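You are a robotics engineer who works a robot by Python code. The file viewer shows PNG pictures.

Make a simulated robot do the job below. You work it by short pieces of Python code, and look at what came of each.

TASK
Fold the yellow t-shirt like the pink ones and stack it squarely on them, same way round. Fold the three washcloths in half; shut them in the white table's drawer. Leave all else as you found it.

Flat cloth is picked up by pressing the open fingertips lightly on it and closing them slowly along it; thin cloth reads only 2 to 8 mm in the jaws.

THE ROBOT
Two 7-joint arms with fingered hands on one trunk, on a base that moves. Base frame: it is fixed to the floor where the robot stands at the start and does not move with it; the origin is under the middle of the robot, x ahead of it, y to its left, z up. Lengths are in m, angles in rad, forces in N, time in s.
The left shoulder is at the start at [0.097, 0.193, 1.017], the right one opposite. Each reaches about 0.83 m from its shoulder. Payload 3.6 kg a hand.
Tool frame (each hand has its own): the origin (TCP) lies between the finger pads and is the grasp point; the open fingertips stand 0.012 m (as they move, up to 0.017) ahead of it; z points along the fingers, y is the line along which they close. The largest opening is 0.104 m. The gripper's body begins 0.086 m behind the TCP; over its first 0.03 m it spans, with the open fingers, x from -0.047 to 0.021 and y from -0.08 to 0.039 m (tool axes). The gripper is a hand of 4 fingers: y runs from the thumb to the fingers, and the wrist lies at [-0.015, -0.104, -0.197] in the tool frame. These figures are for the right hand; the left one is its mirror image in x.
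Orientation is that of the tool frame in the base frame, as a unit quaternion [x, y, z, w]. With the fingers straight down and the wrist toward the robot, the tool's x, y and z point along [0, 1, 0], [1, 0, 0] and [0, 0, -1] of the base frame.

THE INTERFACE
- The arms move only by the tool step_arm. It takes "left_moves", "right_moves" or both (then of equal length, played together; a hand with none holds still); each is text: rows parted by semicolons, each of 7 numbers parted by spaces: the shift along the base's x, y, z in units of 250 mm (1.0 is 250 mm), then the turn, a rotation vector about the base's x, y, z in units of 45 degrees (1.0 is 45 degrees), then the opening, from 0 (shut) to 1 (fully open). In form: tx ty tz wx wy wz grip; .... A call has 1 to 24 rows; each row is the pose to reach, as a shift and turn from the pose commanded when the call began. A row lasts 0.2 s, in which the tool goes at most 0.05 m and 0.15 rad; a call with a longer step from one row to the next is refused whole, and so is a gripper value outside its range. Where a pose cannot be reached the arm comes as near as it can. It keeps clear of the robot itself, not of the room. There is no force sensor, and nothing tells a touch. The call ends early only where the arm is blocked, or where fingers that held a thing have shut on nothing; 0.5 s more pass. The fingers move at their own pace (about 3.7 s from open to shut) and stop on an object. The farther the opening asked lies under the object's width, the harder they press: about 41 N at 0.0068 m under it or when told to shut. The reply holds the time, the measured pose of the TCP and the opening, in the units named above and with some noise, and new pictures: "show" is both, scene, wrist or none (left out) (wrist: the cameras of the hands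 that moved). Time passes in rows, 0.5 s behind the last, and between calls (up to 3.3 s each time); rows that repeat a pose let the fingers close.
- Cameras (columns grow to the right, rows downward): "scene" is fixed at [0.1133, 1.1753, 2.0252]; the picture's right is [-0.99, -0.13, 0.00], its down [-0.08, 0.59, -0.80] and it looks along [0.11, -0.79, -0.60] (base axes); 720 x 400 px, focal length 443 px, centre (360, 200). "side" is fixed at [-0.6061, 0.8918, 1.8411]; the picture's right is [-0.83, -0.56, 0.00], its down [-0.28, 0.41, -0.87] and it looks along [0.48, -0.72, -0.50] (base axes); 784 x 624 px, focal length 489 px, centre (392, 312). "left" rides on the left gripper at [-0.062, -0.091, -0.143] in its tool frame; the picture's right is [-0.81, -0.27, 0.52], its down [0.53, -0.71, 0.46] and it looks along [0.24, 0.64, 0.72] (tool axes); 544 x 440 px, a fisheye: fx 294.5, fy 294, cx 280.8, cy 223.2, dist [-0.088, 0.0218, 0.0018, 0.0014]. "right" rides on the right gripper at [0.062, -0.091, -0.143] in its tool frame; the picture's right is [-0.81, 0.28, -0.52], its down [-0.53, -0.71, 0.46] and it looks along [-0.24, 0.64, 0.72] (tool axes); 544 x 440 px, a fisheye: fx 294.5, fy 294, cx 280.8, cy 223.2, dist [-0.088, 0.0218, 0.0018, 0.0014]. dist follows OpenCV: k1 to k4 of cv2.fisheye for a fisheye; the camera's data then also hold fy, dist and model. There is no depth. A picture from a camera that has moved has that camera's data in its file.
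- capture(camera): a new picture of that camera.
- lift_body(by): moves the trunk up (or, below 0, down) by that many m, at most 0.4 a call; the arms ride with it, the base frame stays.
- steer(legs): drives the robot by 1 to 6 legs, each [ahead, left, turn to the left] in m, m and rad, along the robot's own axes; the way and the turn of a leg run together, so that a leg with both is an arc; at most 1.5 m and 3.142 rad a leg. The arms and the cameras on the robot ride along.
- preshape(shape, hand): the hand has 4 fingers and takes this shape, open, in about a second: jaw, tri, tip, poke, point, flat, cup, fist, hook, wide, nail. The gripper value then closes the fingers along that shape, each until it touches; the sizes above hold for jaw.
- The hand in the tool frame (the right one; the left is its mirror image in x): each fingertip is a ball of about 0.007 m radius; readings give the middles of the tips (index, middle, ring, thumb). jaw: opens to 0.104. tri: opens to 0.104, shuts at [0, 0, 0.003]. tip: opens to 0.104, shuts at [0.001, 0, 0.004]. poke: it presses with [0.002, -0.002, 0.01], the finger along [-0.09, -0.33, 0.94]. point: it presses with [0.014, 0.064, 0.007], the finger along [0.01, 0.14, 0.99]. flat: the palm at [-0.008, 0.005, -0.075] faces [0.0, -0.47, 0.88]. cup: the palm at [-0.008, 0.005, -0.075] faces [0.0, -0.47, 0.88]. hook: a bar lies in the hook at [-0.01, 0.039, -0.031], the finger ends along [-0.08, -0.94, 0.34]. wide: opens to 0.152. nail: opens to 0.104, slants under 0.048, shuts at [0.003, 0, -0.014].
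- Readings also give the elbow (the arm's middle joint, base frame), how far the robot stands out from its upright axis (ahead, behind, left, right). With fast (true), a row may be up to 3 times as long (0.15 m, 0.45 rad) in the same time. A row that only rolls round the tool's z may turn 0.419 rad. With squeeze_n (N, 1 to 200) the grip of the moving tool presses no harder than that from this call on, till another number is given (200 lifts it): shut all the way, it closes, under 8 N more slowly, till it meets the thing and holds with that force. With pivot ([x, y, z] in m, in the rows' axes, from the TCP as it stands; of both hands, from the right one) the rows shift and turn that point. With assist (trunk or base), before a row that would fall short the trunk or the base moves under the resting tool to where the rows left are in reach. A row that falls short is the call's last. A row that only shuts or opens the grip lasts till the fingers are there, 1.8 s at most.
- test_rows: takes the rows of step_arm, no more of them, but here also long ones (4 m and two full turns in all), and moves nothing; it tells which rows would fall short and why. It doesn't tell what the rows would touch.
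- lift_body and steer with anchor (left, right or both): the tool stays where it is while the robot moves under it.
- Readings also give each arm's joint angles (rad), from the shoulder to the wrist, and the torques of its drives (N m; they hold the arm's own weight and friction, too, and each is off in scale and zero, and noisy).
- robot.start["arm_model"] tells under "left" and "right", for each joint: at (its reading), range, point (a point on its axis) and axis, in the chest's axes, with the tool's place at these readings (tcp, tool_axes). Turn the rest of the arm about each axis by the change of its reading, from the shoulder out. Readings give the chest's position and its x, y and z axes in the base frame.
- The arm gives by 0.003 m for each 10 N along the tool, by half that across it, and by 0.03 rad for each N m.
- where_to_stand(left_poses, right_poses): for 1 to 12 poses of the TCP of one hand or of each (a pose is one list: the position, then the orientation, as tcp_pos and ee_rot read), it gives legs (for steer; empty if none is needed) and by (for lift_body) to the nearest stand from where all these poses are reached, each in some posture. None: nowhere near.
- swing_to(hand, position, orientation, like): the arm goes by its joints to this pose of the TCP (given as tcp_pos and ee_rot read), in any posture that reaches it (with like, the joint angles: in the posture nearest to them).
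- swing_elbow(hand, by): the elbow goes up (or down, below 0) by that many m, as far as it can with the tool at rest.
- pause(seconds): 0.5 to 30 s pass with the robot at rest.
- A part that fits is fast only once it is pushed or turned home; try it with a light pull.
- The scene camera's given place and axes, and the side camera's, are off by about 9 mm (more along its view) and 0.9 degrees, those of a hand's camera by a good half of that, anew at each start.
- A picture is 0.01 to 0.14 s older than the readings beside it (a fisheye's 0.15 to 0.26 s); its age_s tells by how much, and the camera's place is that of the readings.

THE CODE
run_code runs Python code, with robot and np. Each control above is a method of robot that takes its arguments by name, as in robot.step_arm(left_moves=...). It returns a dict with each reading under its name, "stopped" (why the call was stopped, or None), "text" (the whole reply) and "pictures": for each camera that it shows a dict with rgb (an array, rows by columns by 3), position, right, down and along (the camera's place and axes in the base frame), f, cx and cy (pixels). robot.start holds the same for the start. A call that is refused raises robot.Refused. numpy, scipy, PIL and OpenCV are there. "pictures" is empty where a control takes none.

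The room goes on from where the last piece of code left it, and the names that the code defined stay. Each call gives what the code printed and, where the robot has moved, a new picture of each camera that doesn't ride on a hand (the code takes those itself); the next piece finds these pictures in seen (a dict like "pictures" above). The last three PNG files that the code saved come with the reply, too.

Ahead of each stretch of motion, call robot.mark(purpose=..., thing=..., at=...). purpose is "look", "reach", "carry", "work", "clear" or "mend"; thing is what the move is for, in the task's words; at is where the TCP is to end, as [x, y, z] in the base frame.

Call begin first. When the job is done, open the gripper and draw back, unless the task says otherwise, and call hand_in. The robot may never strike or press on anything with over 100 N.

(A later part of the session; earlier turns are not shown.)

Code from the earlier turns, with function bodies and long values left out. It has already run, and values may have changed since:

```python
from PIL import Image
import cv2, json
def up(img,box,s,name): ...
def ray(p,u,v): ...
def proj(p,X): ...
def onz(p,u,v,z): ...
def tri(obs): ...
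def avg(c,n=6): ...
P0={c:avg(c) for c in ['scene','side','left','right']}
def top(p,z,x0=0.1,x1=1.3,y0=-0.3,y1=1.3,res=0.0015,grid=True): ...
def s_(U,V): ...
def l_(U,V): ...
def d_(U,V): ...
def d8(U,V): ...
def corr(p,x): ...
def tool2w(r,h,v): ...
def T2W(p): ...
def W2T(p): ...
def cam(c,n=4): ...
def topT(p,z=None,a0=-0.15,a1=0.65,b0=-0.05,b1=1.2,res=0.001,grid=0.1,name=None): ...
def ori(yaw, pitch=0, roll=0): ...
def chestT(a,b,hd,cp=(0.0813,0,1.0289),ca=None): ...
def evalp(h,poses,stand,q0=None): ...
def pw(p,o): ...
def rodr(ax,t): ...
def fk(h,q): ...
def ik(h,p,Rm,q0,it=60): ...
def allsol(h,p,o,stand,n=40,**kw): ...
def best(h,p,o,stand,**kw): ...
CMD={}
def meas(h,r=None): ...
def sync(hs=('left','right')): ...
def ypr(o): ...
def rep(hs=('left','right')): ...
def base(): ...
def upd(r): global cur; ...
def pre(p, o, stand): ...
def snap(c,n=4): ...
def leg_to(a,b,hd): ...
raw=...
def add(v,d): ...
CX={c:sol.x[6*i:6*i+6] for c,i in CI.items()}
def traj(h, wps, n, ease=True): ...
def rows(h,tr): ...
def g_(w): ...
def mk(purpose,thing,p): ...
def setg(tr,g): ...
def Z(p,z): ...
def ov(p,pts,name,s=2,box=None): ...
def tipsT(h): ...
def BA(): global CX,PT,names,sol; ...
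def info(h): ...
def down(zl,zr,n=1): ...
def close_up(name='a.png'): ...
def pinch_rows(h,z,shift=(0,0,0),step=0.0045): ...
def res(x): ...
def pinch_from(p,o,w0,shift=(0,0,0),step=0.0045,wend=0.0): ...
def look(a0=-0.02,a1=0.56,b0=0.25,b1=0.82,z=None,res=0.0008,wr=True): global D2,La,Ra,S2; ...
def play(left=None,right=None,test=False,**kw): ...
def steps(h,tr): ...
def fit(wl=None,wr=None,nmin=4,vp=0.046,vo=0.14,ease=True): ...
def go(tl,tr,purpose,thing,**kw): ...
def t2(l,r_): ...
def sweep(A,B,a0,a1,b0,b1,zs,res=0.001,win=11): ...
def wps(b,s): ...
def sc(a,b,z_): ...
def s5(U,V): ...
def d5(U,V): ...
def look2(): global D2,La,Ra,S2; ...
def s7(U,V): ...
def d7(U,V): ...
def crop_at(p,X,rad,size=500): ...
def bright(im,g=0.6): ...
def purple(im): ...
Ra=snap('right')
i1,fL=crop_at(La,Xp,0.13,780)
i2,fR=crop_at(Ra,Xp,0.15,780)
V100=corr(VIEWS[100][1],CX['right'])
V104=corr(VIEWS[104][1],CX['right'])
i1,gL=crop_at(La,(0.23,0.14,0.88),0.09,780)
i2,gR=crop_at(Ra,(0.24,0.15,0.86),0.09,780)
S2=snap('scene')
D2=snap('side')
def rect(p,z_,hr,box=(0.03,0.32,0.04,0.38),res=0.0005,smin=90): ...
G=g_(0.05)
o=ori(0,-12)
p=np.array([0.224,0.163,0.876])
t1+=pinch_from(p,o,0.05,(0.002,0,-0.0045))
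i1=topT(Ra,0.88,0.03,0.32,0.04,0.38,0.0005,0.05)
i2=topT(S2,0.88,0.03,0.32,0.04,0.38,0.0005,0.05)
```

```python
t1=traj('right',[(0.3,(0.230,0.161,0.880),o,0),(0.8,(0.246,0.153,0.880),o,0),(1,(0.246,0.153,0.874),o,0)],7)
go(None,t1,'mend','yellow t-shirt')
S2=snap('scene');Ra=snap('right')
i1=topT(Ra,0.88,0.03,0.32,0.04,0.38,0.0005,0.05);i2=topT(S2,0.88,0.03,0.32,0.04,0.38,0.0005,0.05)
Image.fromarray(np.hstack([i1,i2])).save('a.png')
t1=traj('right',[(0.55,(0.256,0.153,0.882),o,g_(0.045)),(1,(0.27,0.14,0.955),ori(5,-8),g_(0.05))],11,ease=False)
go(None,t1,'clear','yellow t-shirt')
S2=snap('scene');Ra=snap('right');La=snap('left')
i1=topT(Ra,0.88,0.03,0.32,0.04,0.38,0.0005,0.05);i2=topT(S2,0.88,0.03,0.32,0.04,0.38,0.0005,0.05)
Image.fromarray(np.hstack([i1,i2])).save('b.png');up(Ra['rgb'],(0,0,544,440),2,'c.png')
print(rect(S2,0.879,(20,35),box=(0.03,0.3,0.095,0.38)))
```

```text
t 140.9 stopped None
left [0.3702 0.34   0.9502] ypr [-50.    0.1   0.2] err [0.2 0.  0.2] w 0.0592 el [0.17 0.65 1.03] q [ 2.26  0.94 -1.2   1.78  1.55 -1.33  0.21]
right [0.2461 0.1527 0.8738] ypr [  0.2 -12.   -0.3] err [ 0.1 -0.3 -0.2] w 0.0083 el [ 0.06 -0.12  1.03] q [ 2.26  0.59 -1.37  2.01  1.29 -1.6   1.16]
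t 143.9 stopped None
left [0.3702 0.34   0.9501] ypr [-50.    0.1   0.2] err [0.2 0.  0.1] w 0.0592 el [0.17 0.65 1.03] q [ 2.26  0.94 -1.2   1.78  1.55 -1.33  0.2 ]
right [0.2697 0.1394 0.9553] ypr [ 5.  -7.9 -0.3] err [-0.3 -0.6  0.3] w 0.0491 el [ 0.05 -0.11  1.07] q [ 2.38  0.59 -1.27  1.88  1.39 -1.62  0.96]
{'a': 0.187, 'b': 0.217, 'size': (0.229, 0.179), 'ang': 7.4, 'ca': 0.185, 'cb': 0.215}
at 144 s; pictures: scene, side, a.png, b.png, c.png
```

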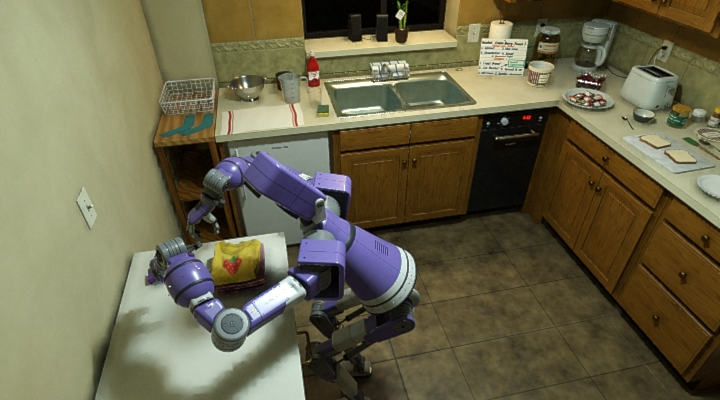

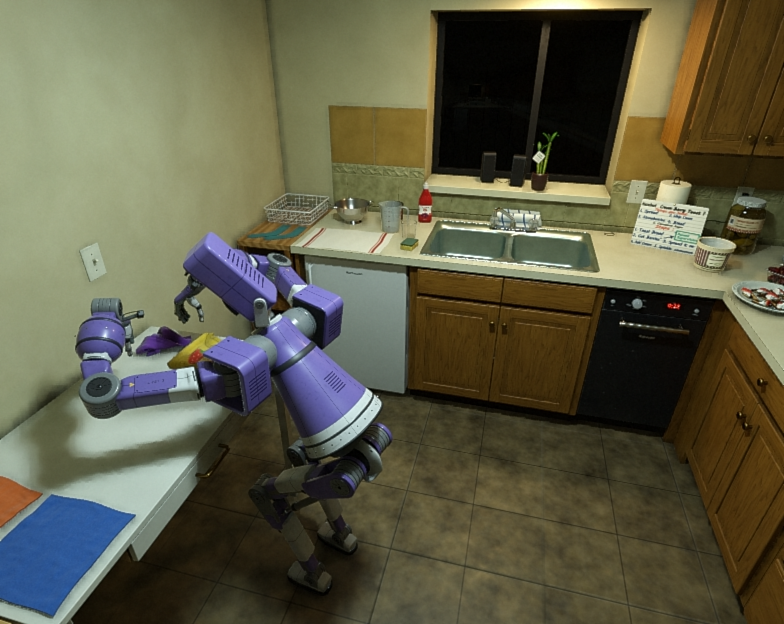

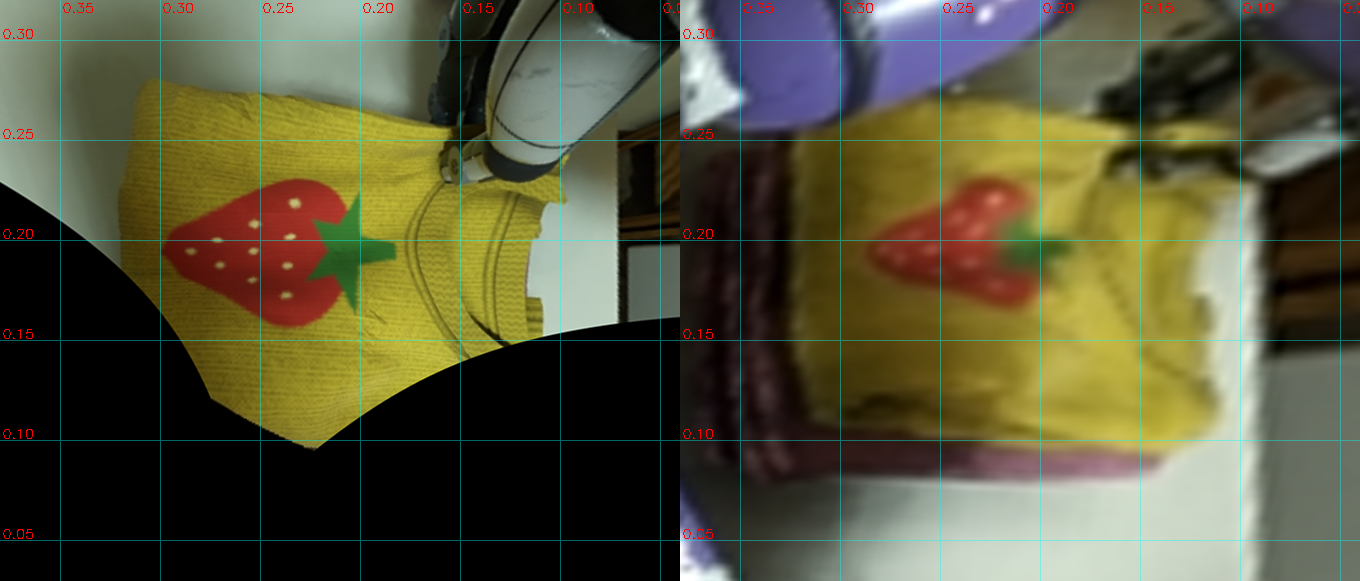

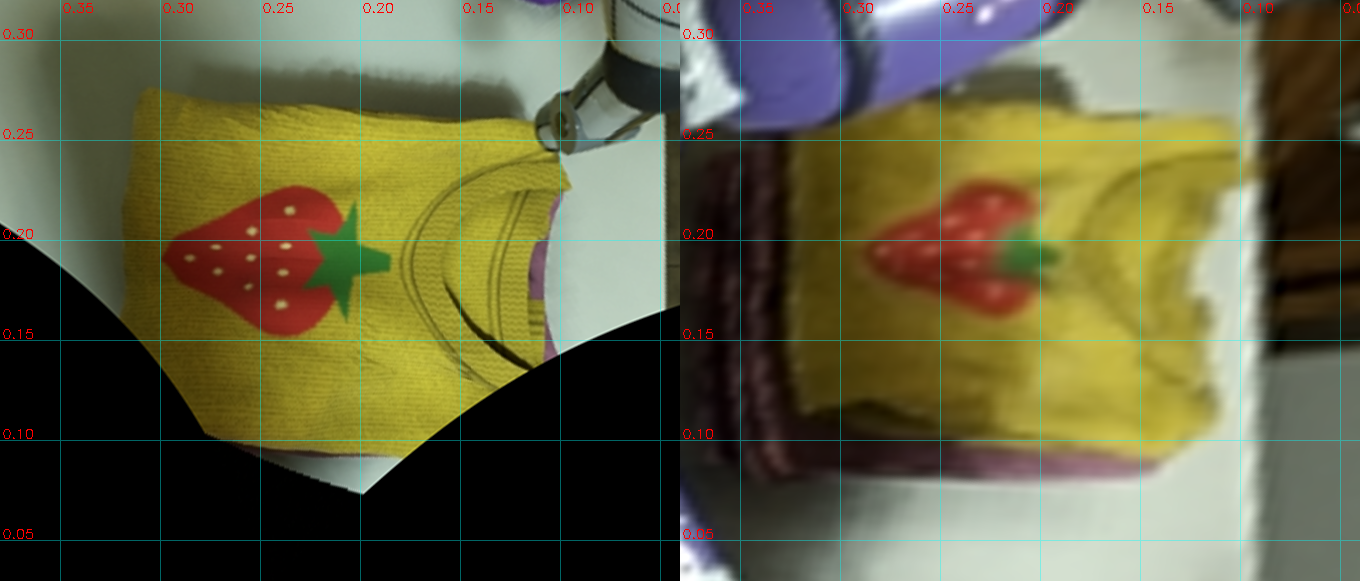

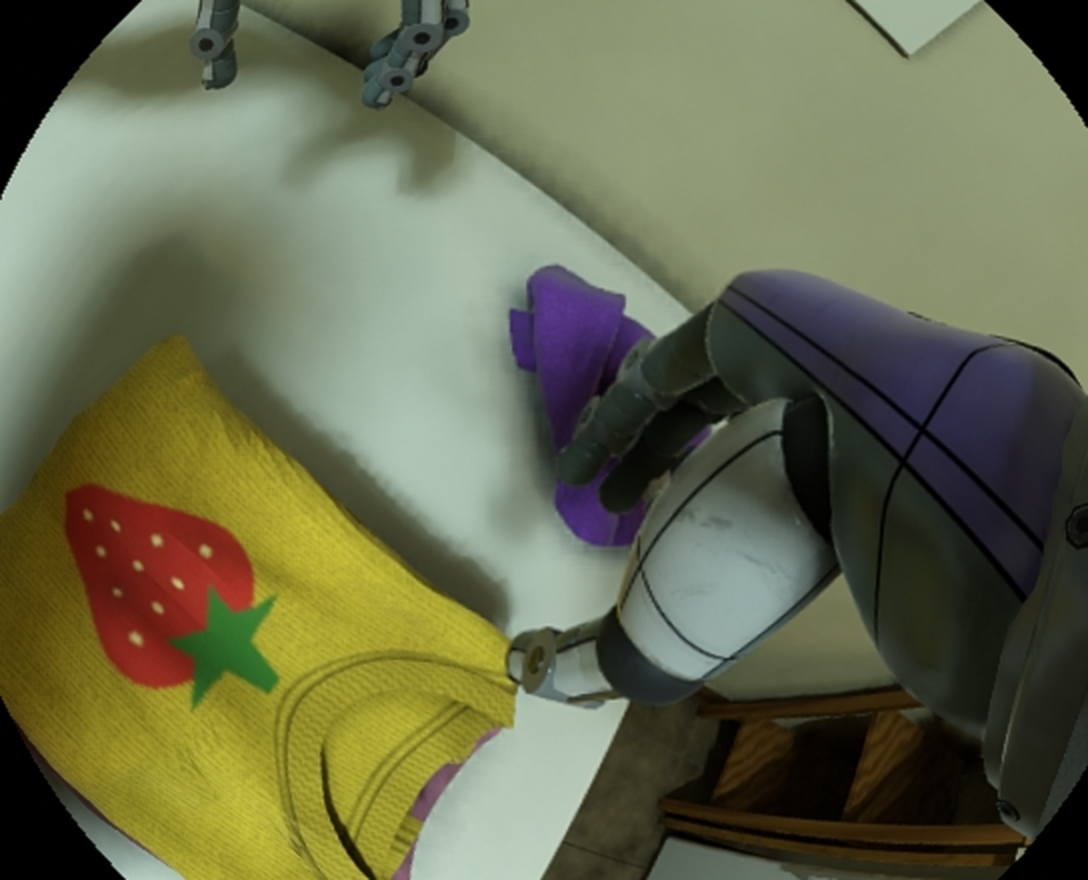

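```python
G=g_(0.09); o=ori(-10,-25); GRr=g_(0.044)
tl,tr=fit([(0.65,(0.275,0.282,0.935),ori(-16,-22),G),(1,(0.252,0.275,0.895),o,G)],[(0.6,(0.355,0.07,0.935),ori(2,-2),GRr),(1,(0.380,0.060,0.865),ori(0,0),GRr)],nmin=10)
c0=CMD['left'];CMD['left']=tl[-1][:2]
tl2=traj('left',[(0.5,(0.217,0.275,0.895),o,G),(0.7,(0.226,0.278,0.905),o,G),(1,(0.26,0.33,0.965),ori(-25,-12),G)],13,ease=False);CMD['left']=c0
go(tl+tl2,tr+[tr[-1]]*13,'mend','yellow t-shirt')
S2=snap('scene');Ra=snap('right');La=snap('left')
i1=topT(La,0.88,0.03,0.32,0.04,0.38,0.0005,0.05);i2=topT(S2,0.88,0.03,0.32,0.04,0.38,0.0005,0.05)
Image.fromarray(np.hstack([i1,i2])).save('b.png');up(La['rgb'],(0,0,544,440),2,'a.png')
ov(Ra,[Z(t_,0.808) for t_ in tipsT('right')],'c.png')
```

```text
t 148.9 stopped None
left [0.26   0.33   0.9655] ypr [-25. -12.  -0.] err [-0.  -0.   0.5] w 0.0932 el [0.17 0.64 1.07] q [ 2.43  0.88 -1.25  2.08  1.56 -1.69  1.  ]
right [0.3801 0.0596 0.865 ] ypr [ 0.1 -0.  -0.2] err [ 0.1 -0.4  0. ] w 0.044 el [ 0.05 -0.13  1.01] q [ 2.18  0.64 -1.38  1.62  1.11 -1.27  0.78]
at 149 s; pictures: scene, side, b.png, a.png, c.png
```

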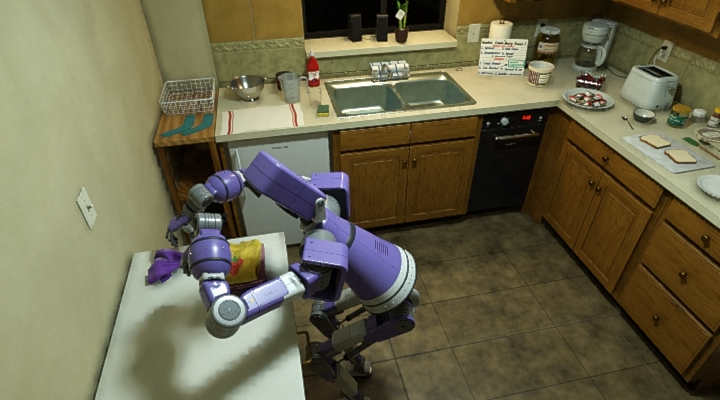

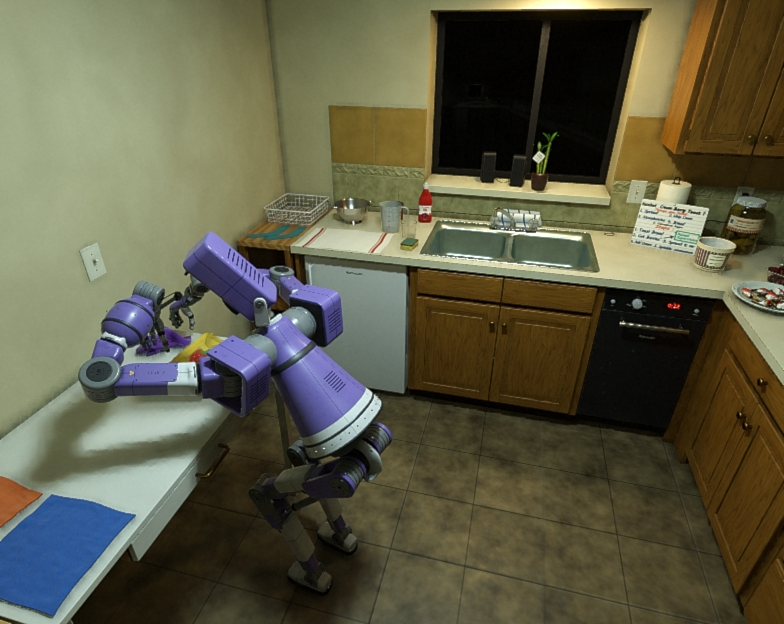

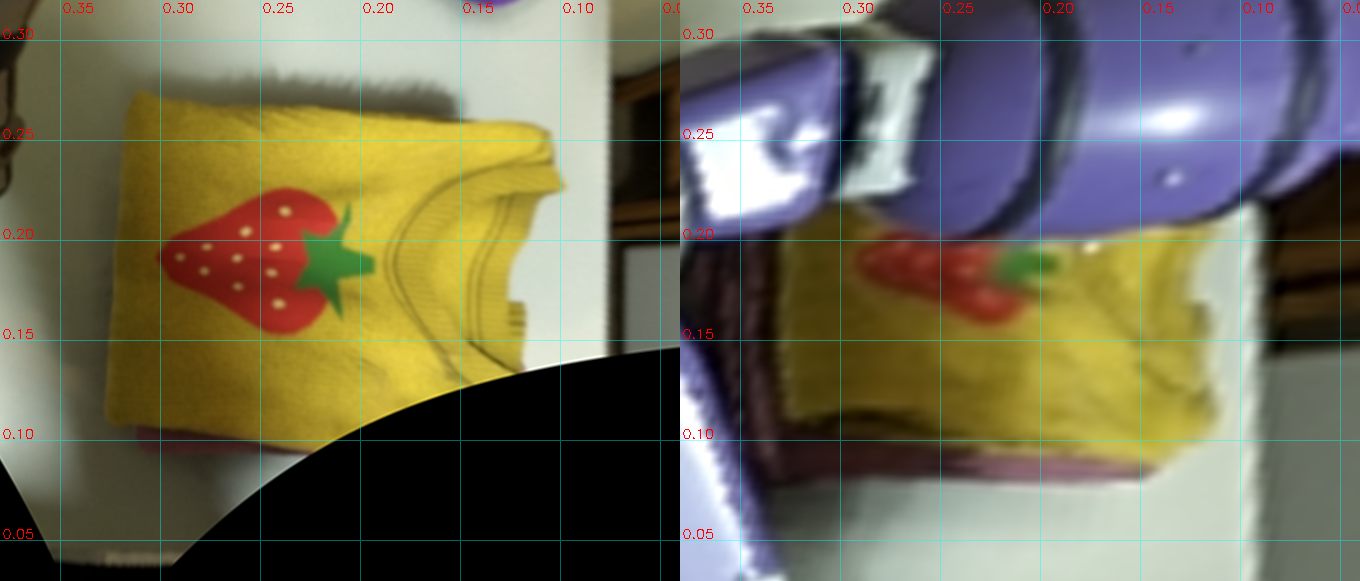

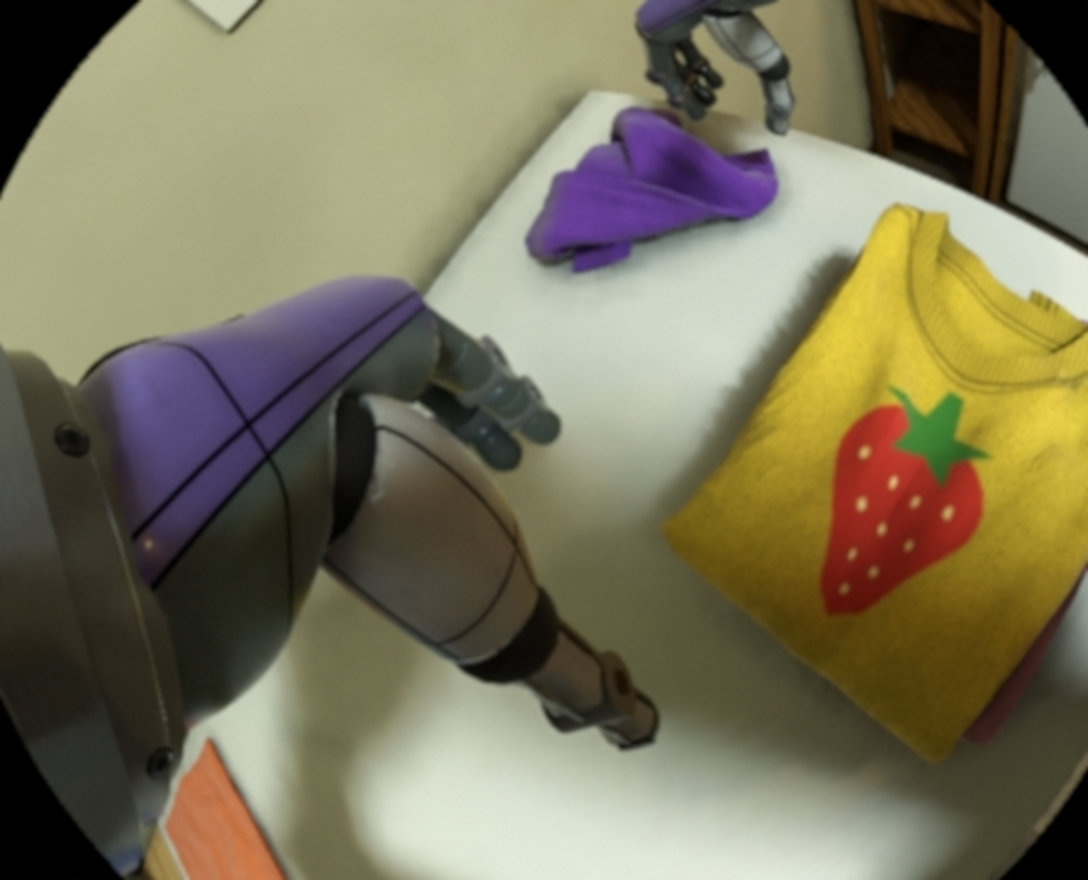

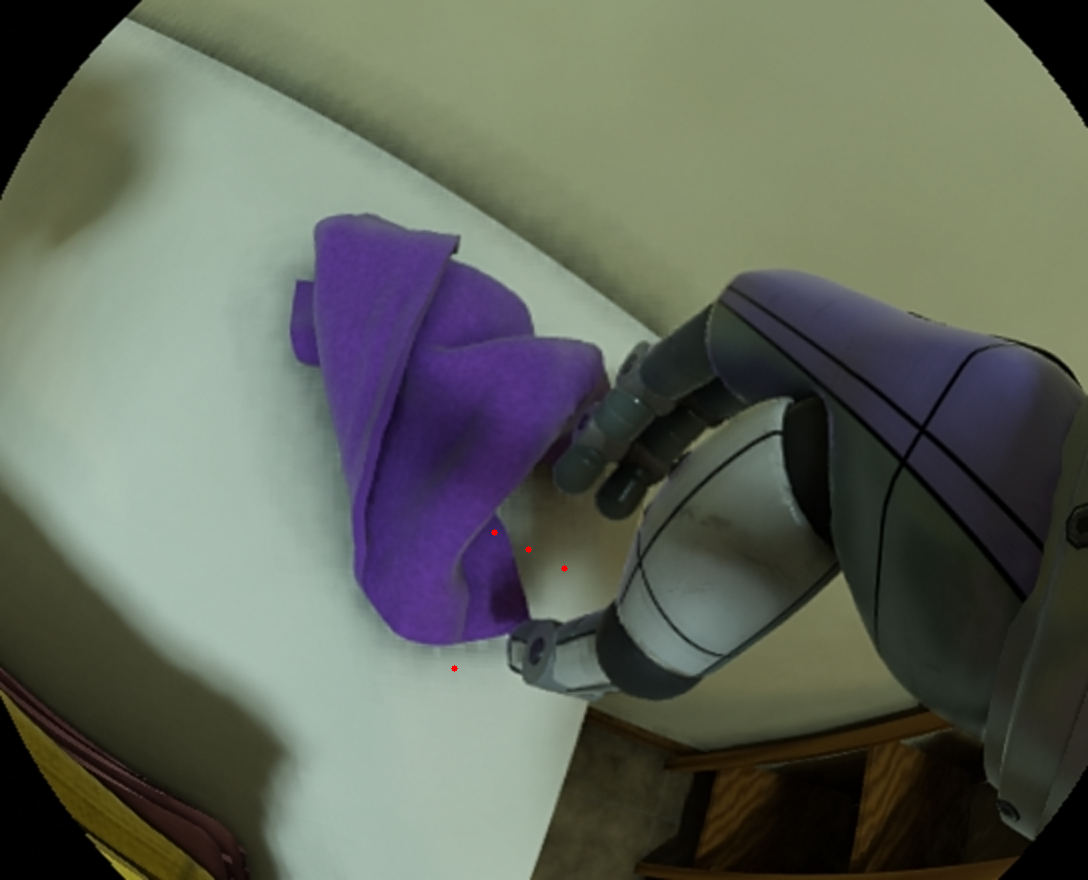

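```python
o=ori(0,0); p=np.array([0.384,0.063,0.8118])
t1=traj('right',[(1,p,o,GRr)],4)+pinch_from(p,o,0.044,(-0.004,0,0))
go(None,t1,'reach','purple washcloth',squeeze_n=10)
print(info('right'))
Ra=snap('right');La=snap('left')
i1,_=crop_at(La,(0.4,0.08,0.82),0.1,780);i2,_=crop_at(Ra,(0.4,0.08,0.82),0.1,780)
Image.fromarray(bright(np.hstack([i1,i2]),0.7)).save('a.png')
```

```text
t 152.8 stopped None
left [0.2599 0.3301 0.9653] ypr [-24.7 -11.9  -0. ] err [-0.1  0.1  0.3] w 0.0928 el [0.17 0.63 1.07] q [ 2.43  0.88 -1.25  2.08  1.56 -1.69  1.  ]
right [0.3801 0.0628 0.8124] ypr [ 0.  -0.  -0.2] err [ 0.1 -0.2  0.6] w 0.0122 el [ 0.05 -0.13  0.99] q [ 2.08  0.64 -1.4   1.63  1.01 -1.2   0.82]
right z 0.8124 err [ 0.1 -0.2  0.6] tipz [0.0032, 0.002, 0.0002, 0.0007] tipy [0.0109, 0.0095, 0.008, -0.0067] tq [9.15, 0.73, 5.27, 2.08, 0.0, 0.26, 0.09]
at 153 s; pictures: scene, side, a.png
```

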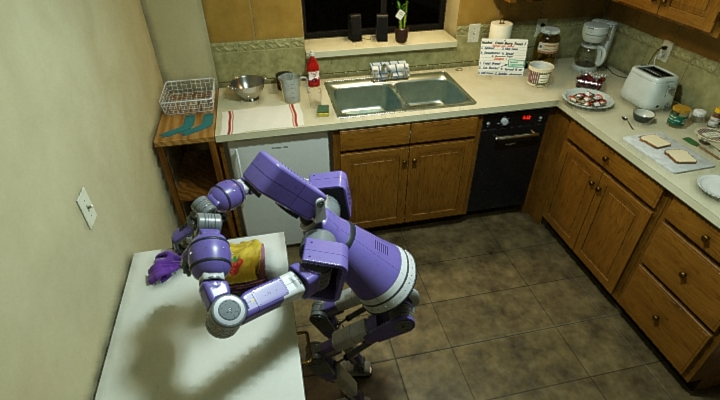

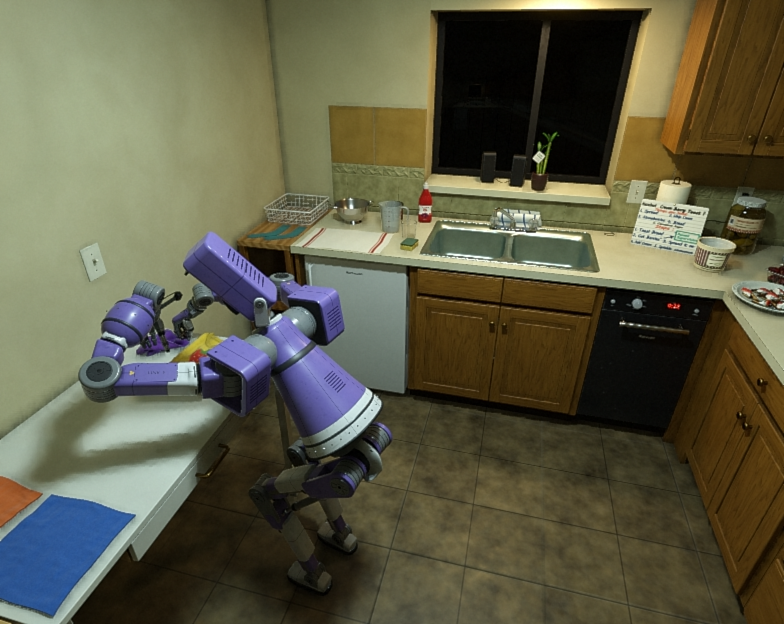

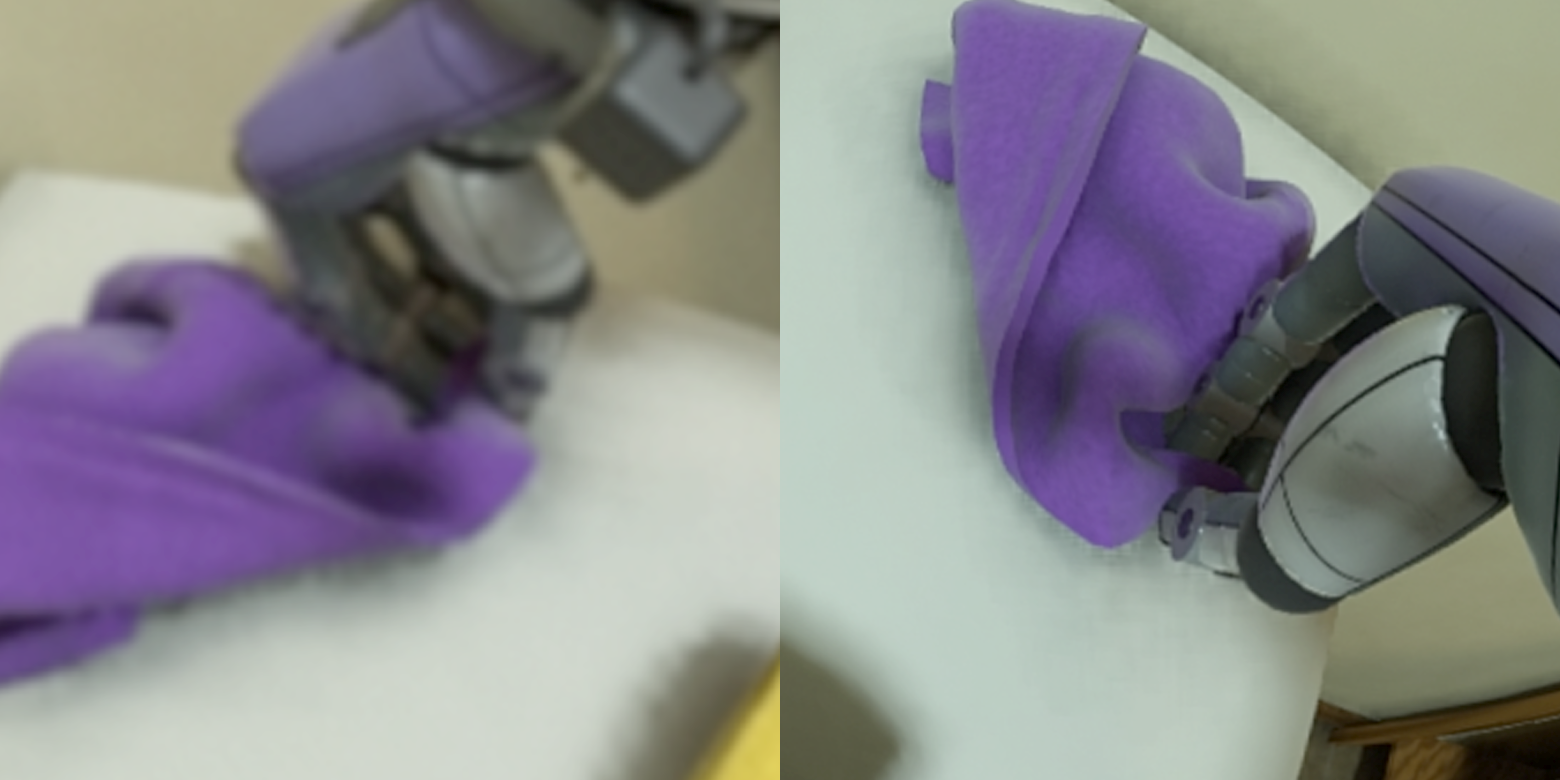

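```python
tl,tr=fit([(1,(0.22,0.50,0.95),ori(-50,10),g_(0.07))],[(0.3,(0.385,0.07,0.92),ori(4,6),0),(1,(0.40,0.12,1.20),ori(20,38),0)],nmin=15)
go(tl,tr,'carry','purple washcloth')
def look3(X,rad=0.25):
    global S2,D2,La,Ra,fS,fD,fL,fR
    S2=snap('scene');D2=snap('side');La=snap('left');Ra=snap('right')
    i1,fS=crop_at(S2,X,rad,780);i2,fD=crop_at(D2,X,rad,780)
    Image.fromarray(bright(np.hstack([i1,i2]),0.75)).save('a.png')
    up(bright(La['rgb'],0.75),(0,0,544,440),2,'b.png');up(bright(Ra['rgb'],0.75),(0,0,544,440),2,'c.png')
look3((0.4,0.12,1.03))
```

```text
t 156.4 stopped None
left [0.22   0.4998 0.9504] ypr [-50.1  10.2   0.1] err [-0.  -0.2  0.4] w 0.0717 el [-0.07  0.78  1.02] q [ 2.26  1.83 -1.16  2.32  1.97 -1.08 -0.12]
right [0.4    0.1197 1.2002] ypr [20.  38.   0.1] err [ 0.  -0.3  0.2] w 0.0092 el [ 0.04 -0.11  1.11] q [ 2.52  0.57 -1.07  1.49  1.26 -1.03  0.44]
at 162 s; pictures: scene, side, a.png, b.png, c.png
```

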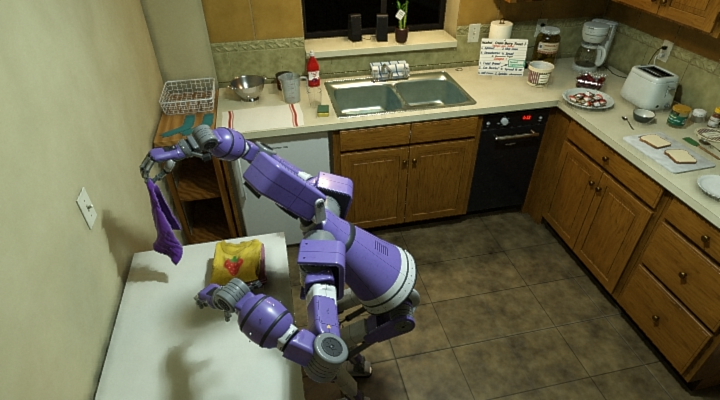

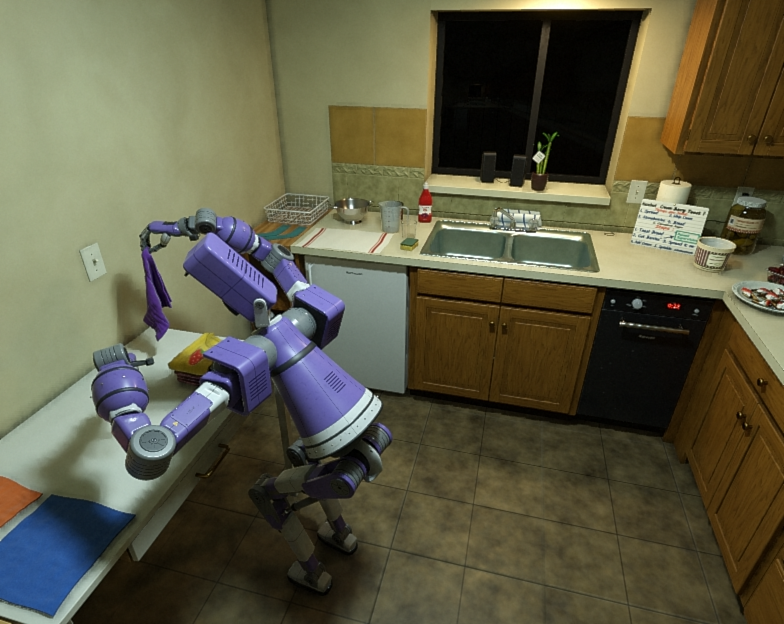

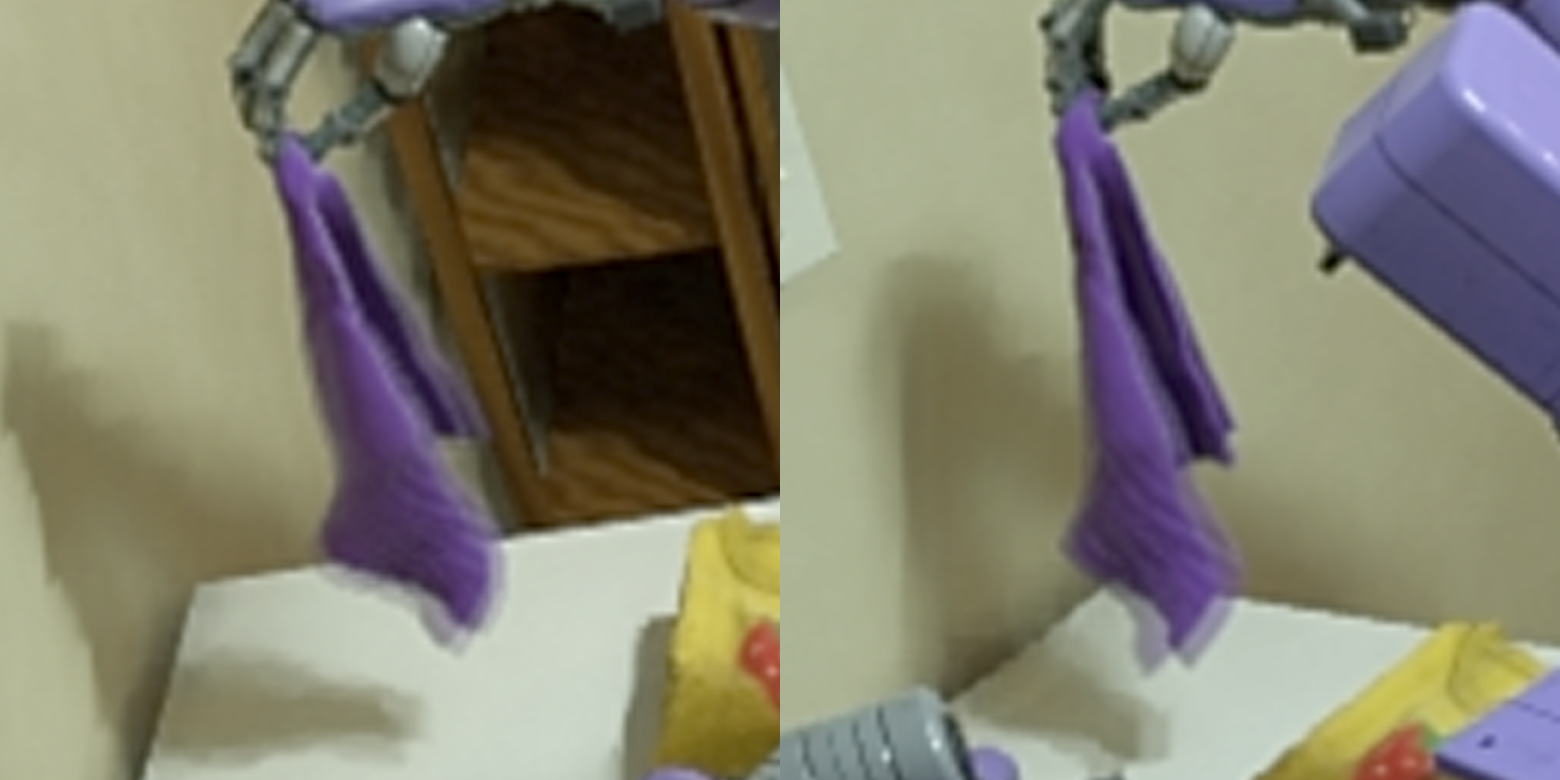

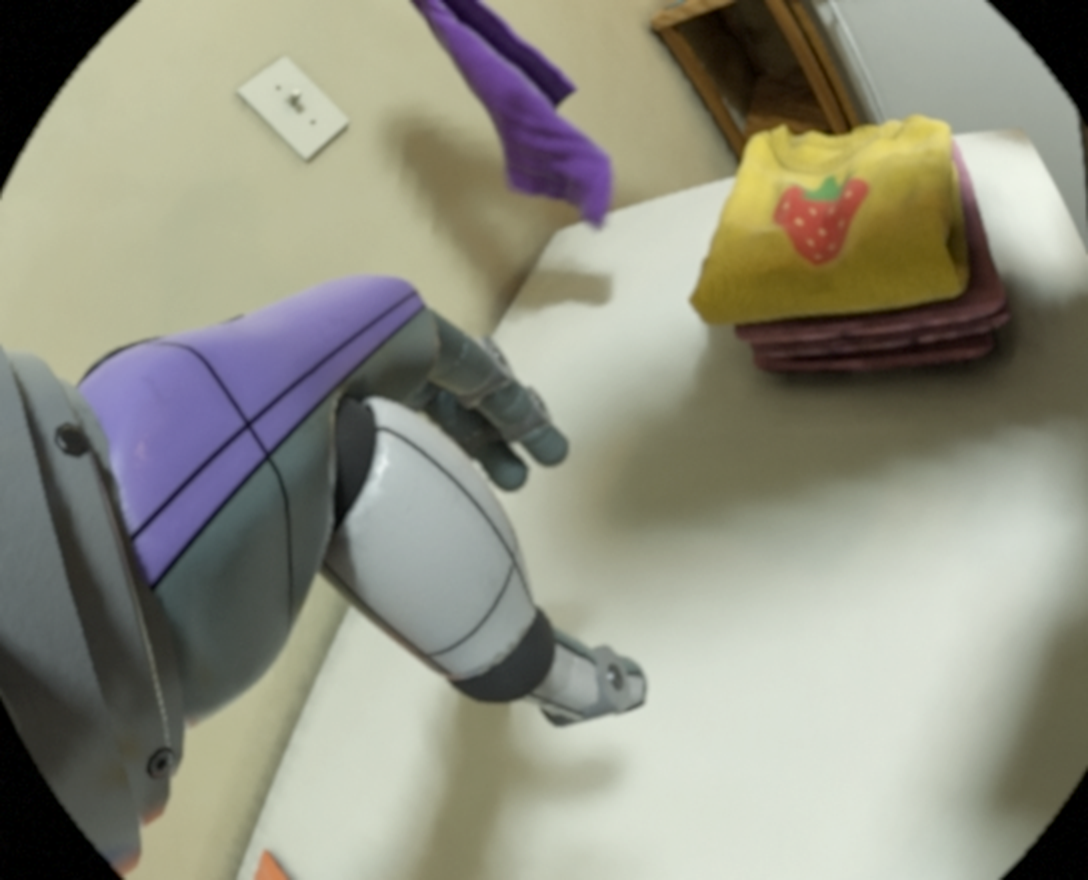

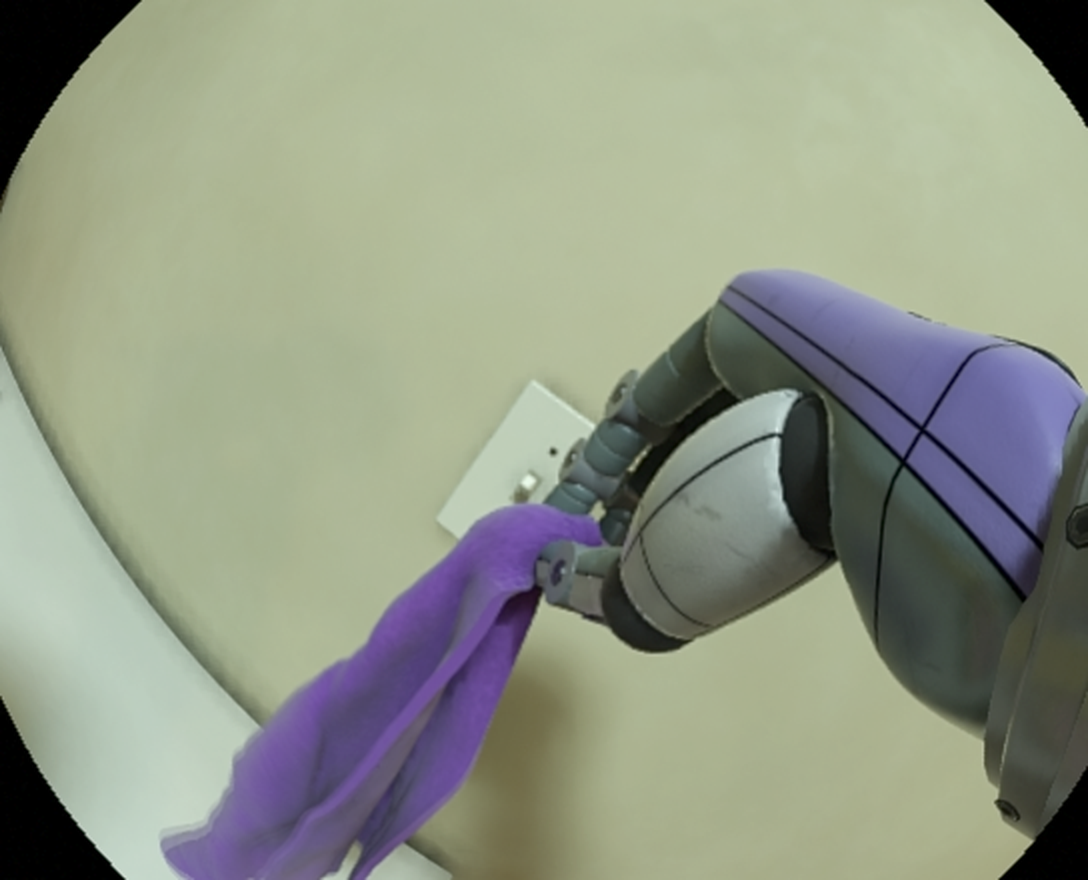

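```python
stand=(-0.30,0.50,0)
mk('carry','purple washcloth',(0.351,0.466,1.2))
r=upd(robot.steer(legs=[leg_to(*stand)])); sync(); rep(); print(base())
r=upd(robot.pause(seconds=3))
look3((0.35,0.46,1.03))
```

```text
t 164.6 stopped None
left [0.0919 0.7939 0.9504] ypr [-37.1  10.2   0.1] err [0. 0. 0.] w 0.0717 el [-0.26  1.    1.02] q [ 2.26  1.83 -1.16  2.32  1.97 -1.08 -0.12]
right [0.3526 0.4636 1.2001] ypr [32.8 38.   0.1] err [0. 0. 0.] w 0.0092 el [0.06 0.16 1.11] q [ 2.52  0.57 -1.07  1.49  1.26 -1.03  0.45]
(array([-0.3011,  0.5027]), np.float64(-0.17050542214358713))
at 170 s; pictures: scene, side, a.png, b.png, c.png
```

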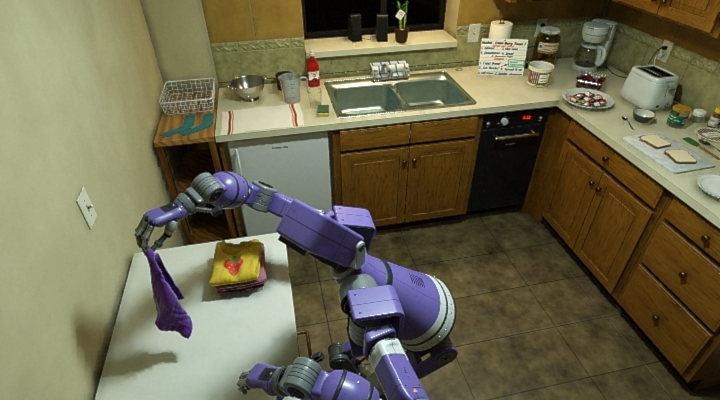

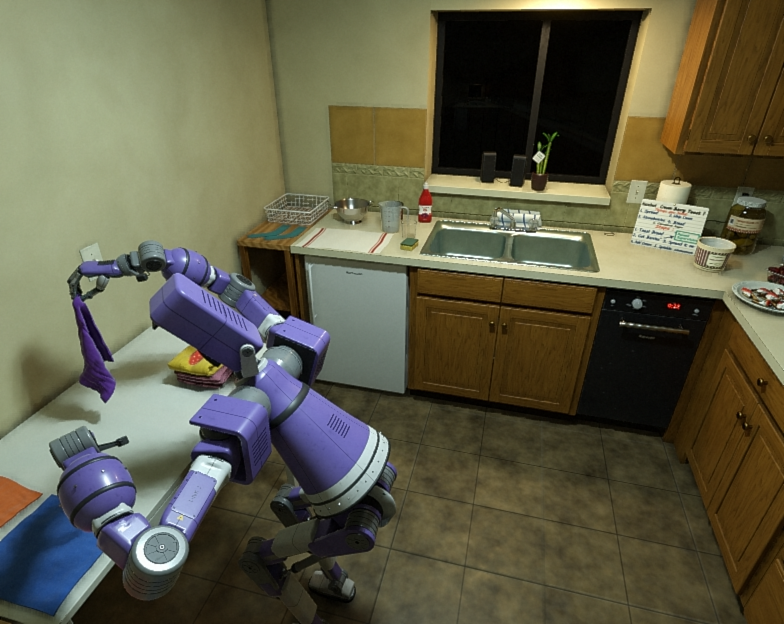

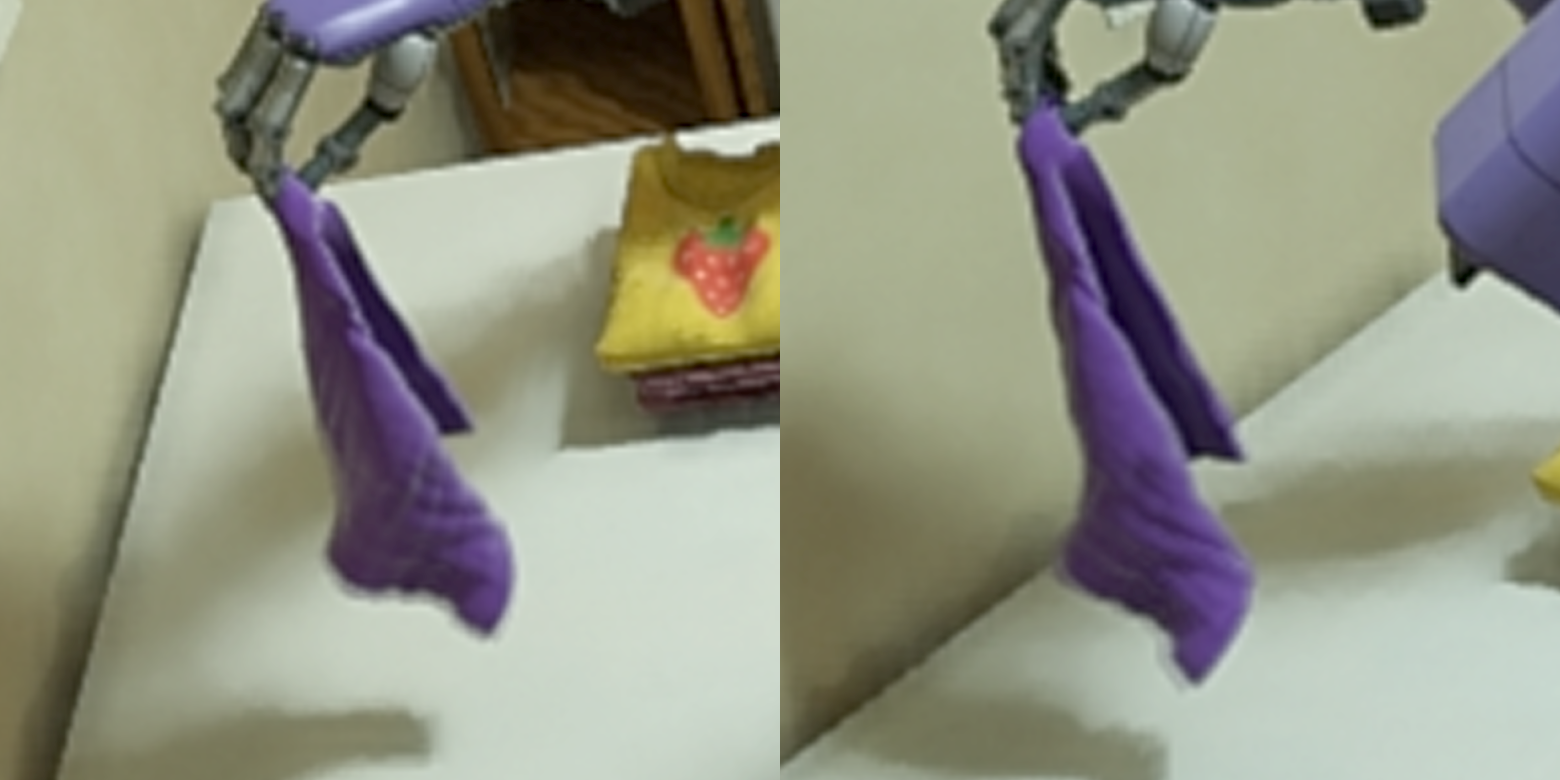

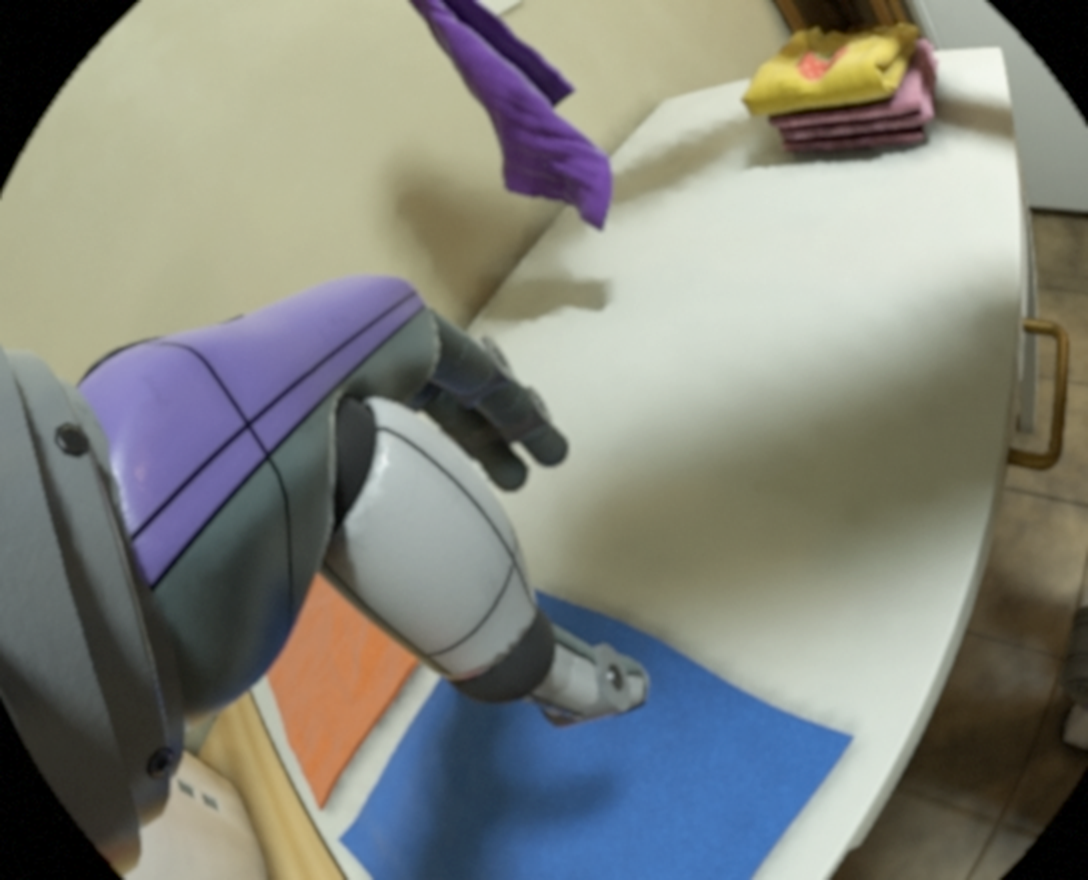

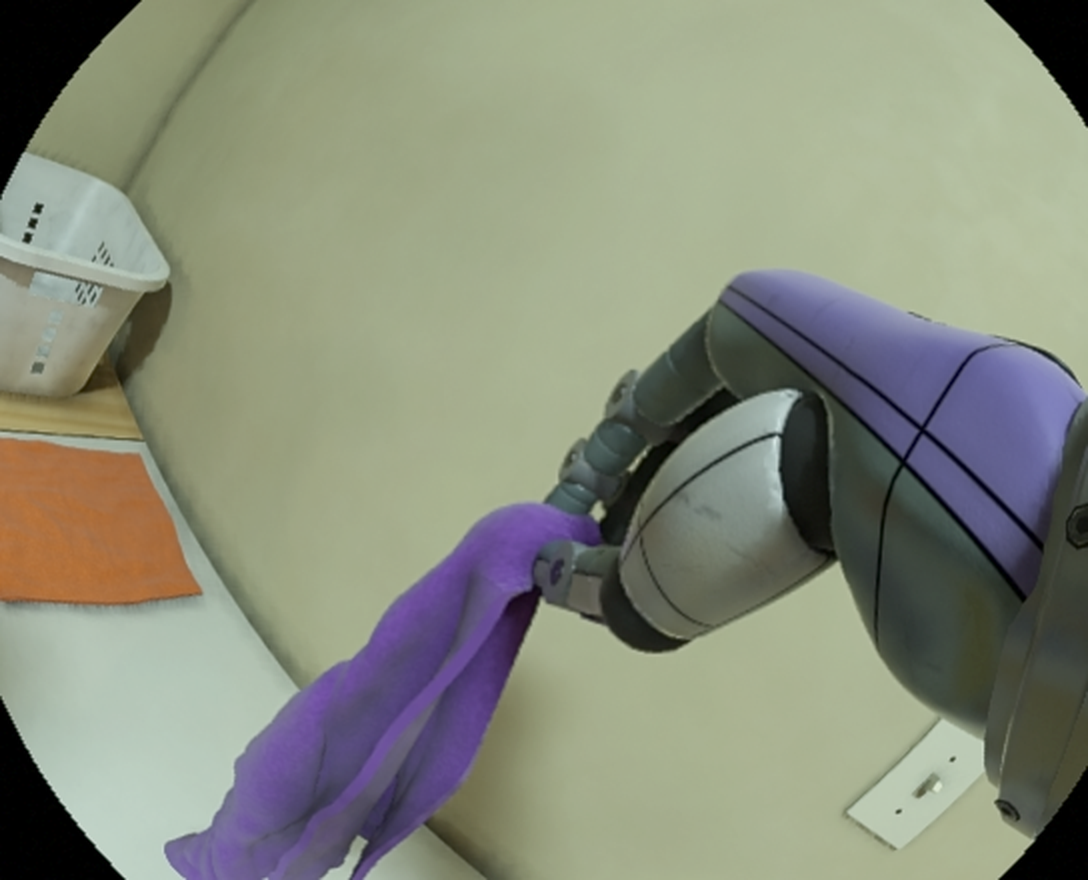

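```python
import inspect
rep()
```

```text
t 168.0 stopped None
left [0.0916 0.7949 0.9503] ypr [-37.1  10.2   0.1] err [-0.3  1.  -0.1] w 0.0717 el [-0.26  1.    1.02] q [ 2.26  1.83 -1.16  2.32  1.97 -1.08 -0.12]
right [0.3523 0.4648 1.2003] ypr [33. 38.  0.] err [-0.3  1.2  0.2] w 0.0092 el [0.06 0.16 1.11] q [ 2.52  0.57 -1.07  1.49  1.26 -1.03  0.45]
at 170 s; pictures: none, as the robot has not moved
```

```python
look3([0.35,0.46,1.02],0.25)
print(base())
```

```text
(array([-0.3013,  0.5031]), np.float64(-0.17050542214358713))
at 170 s; pictures: a.png, b.png, c.png
```

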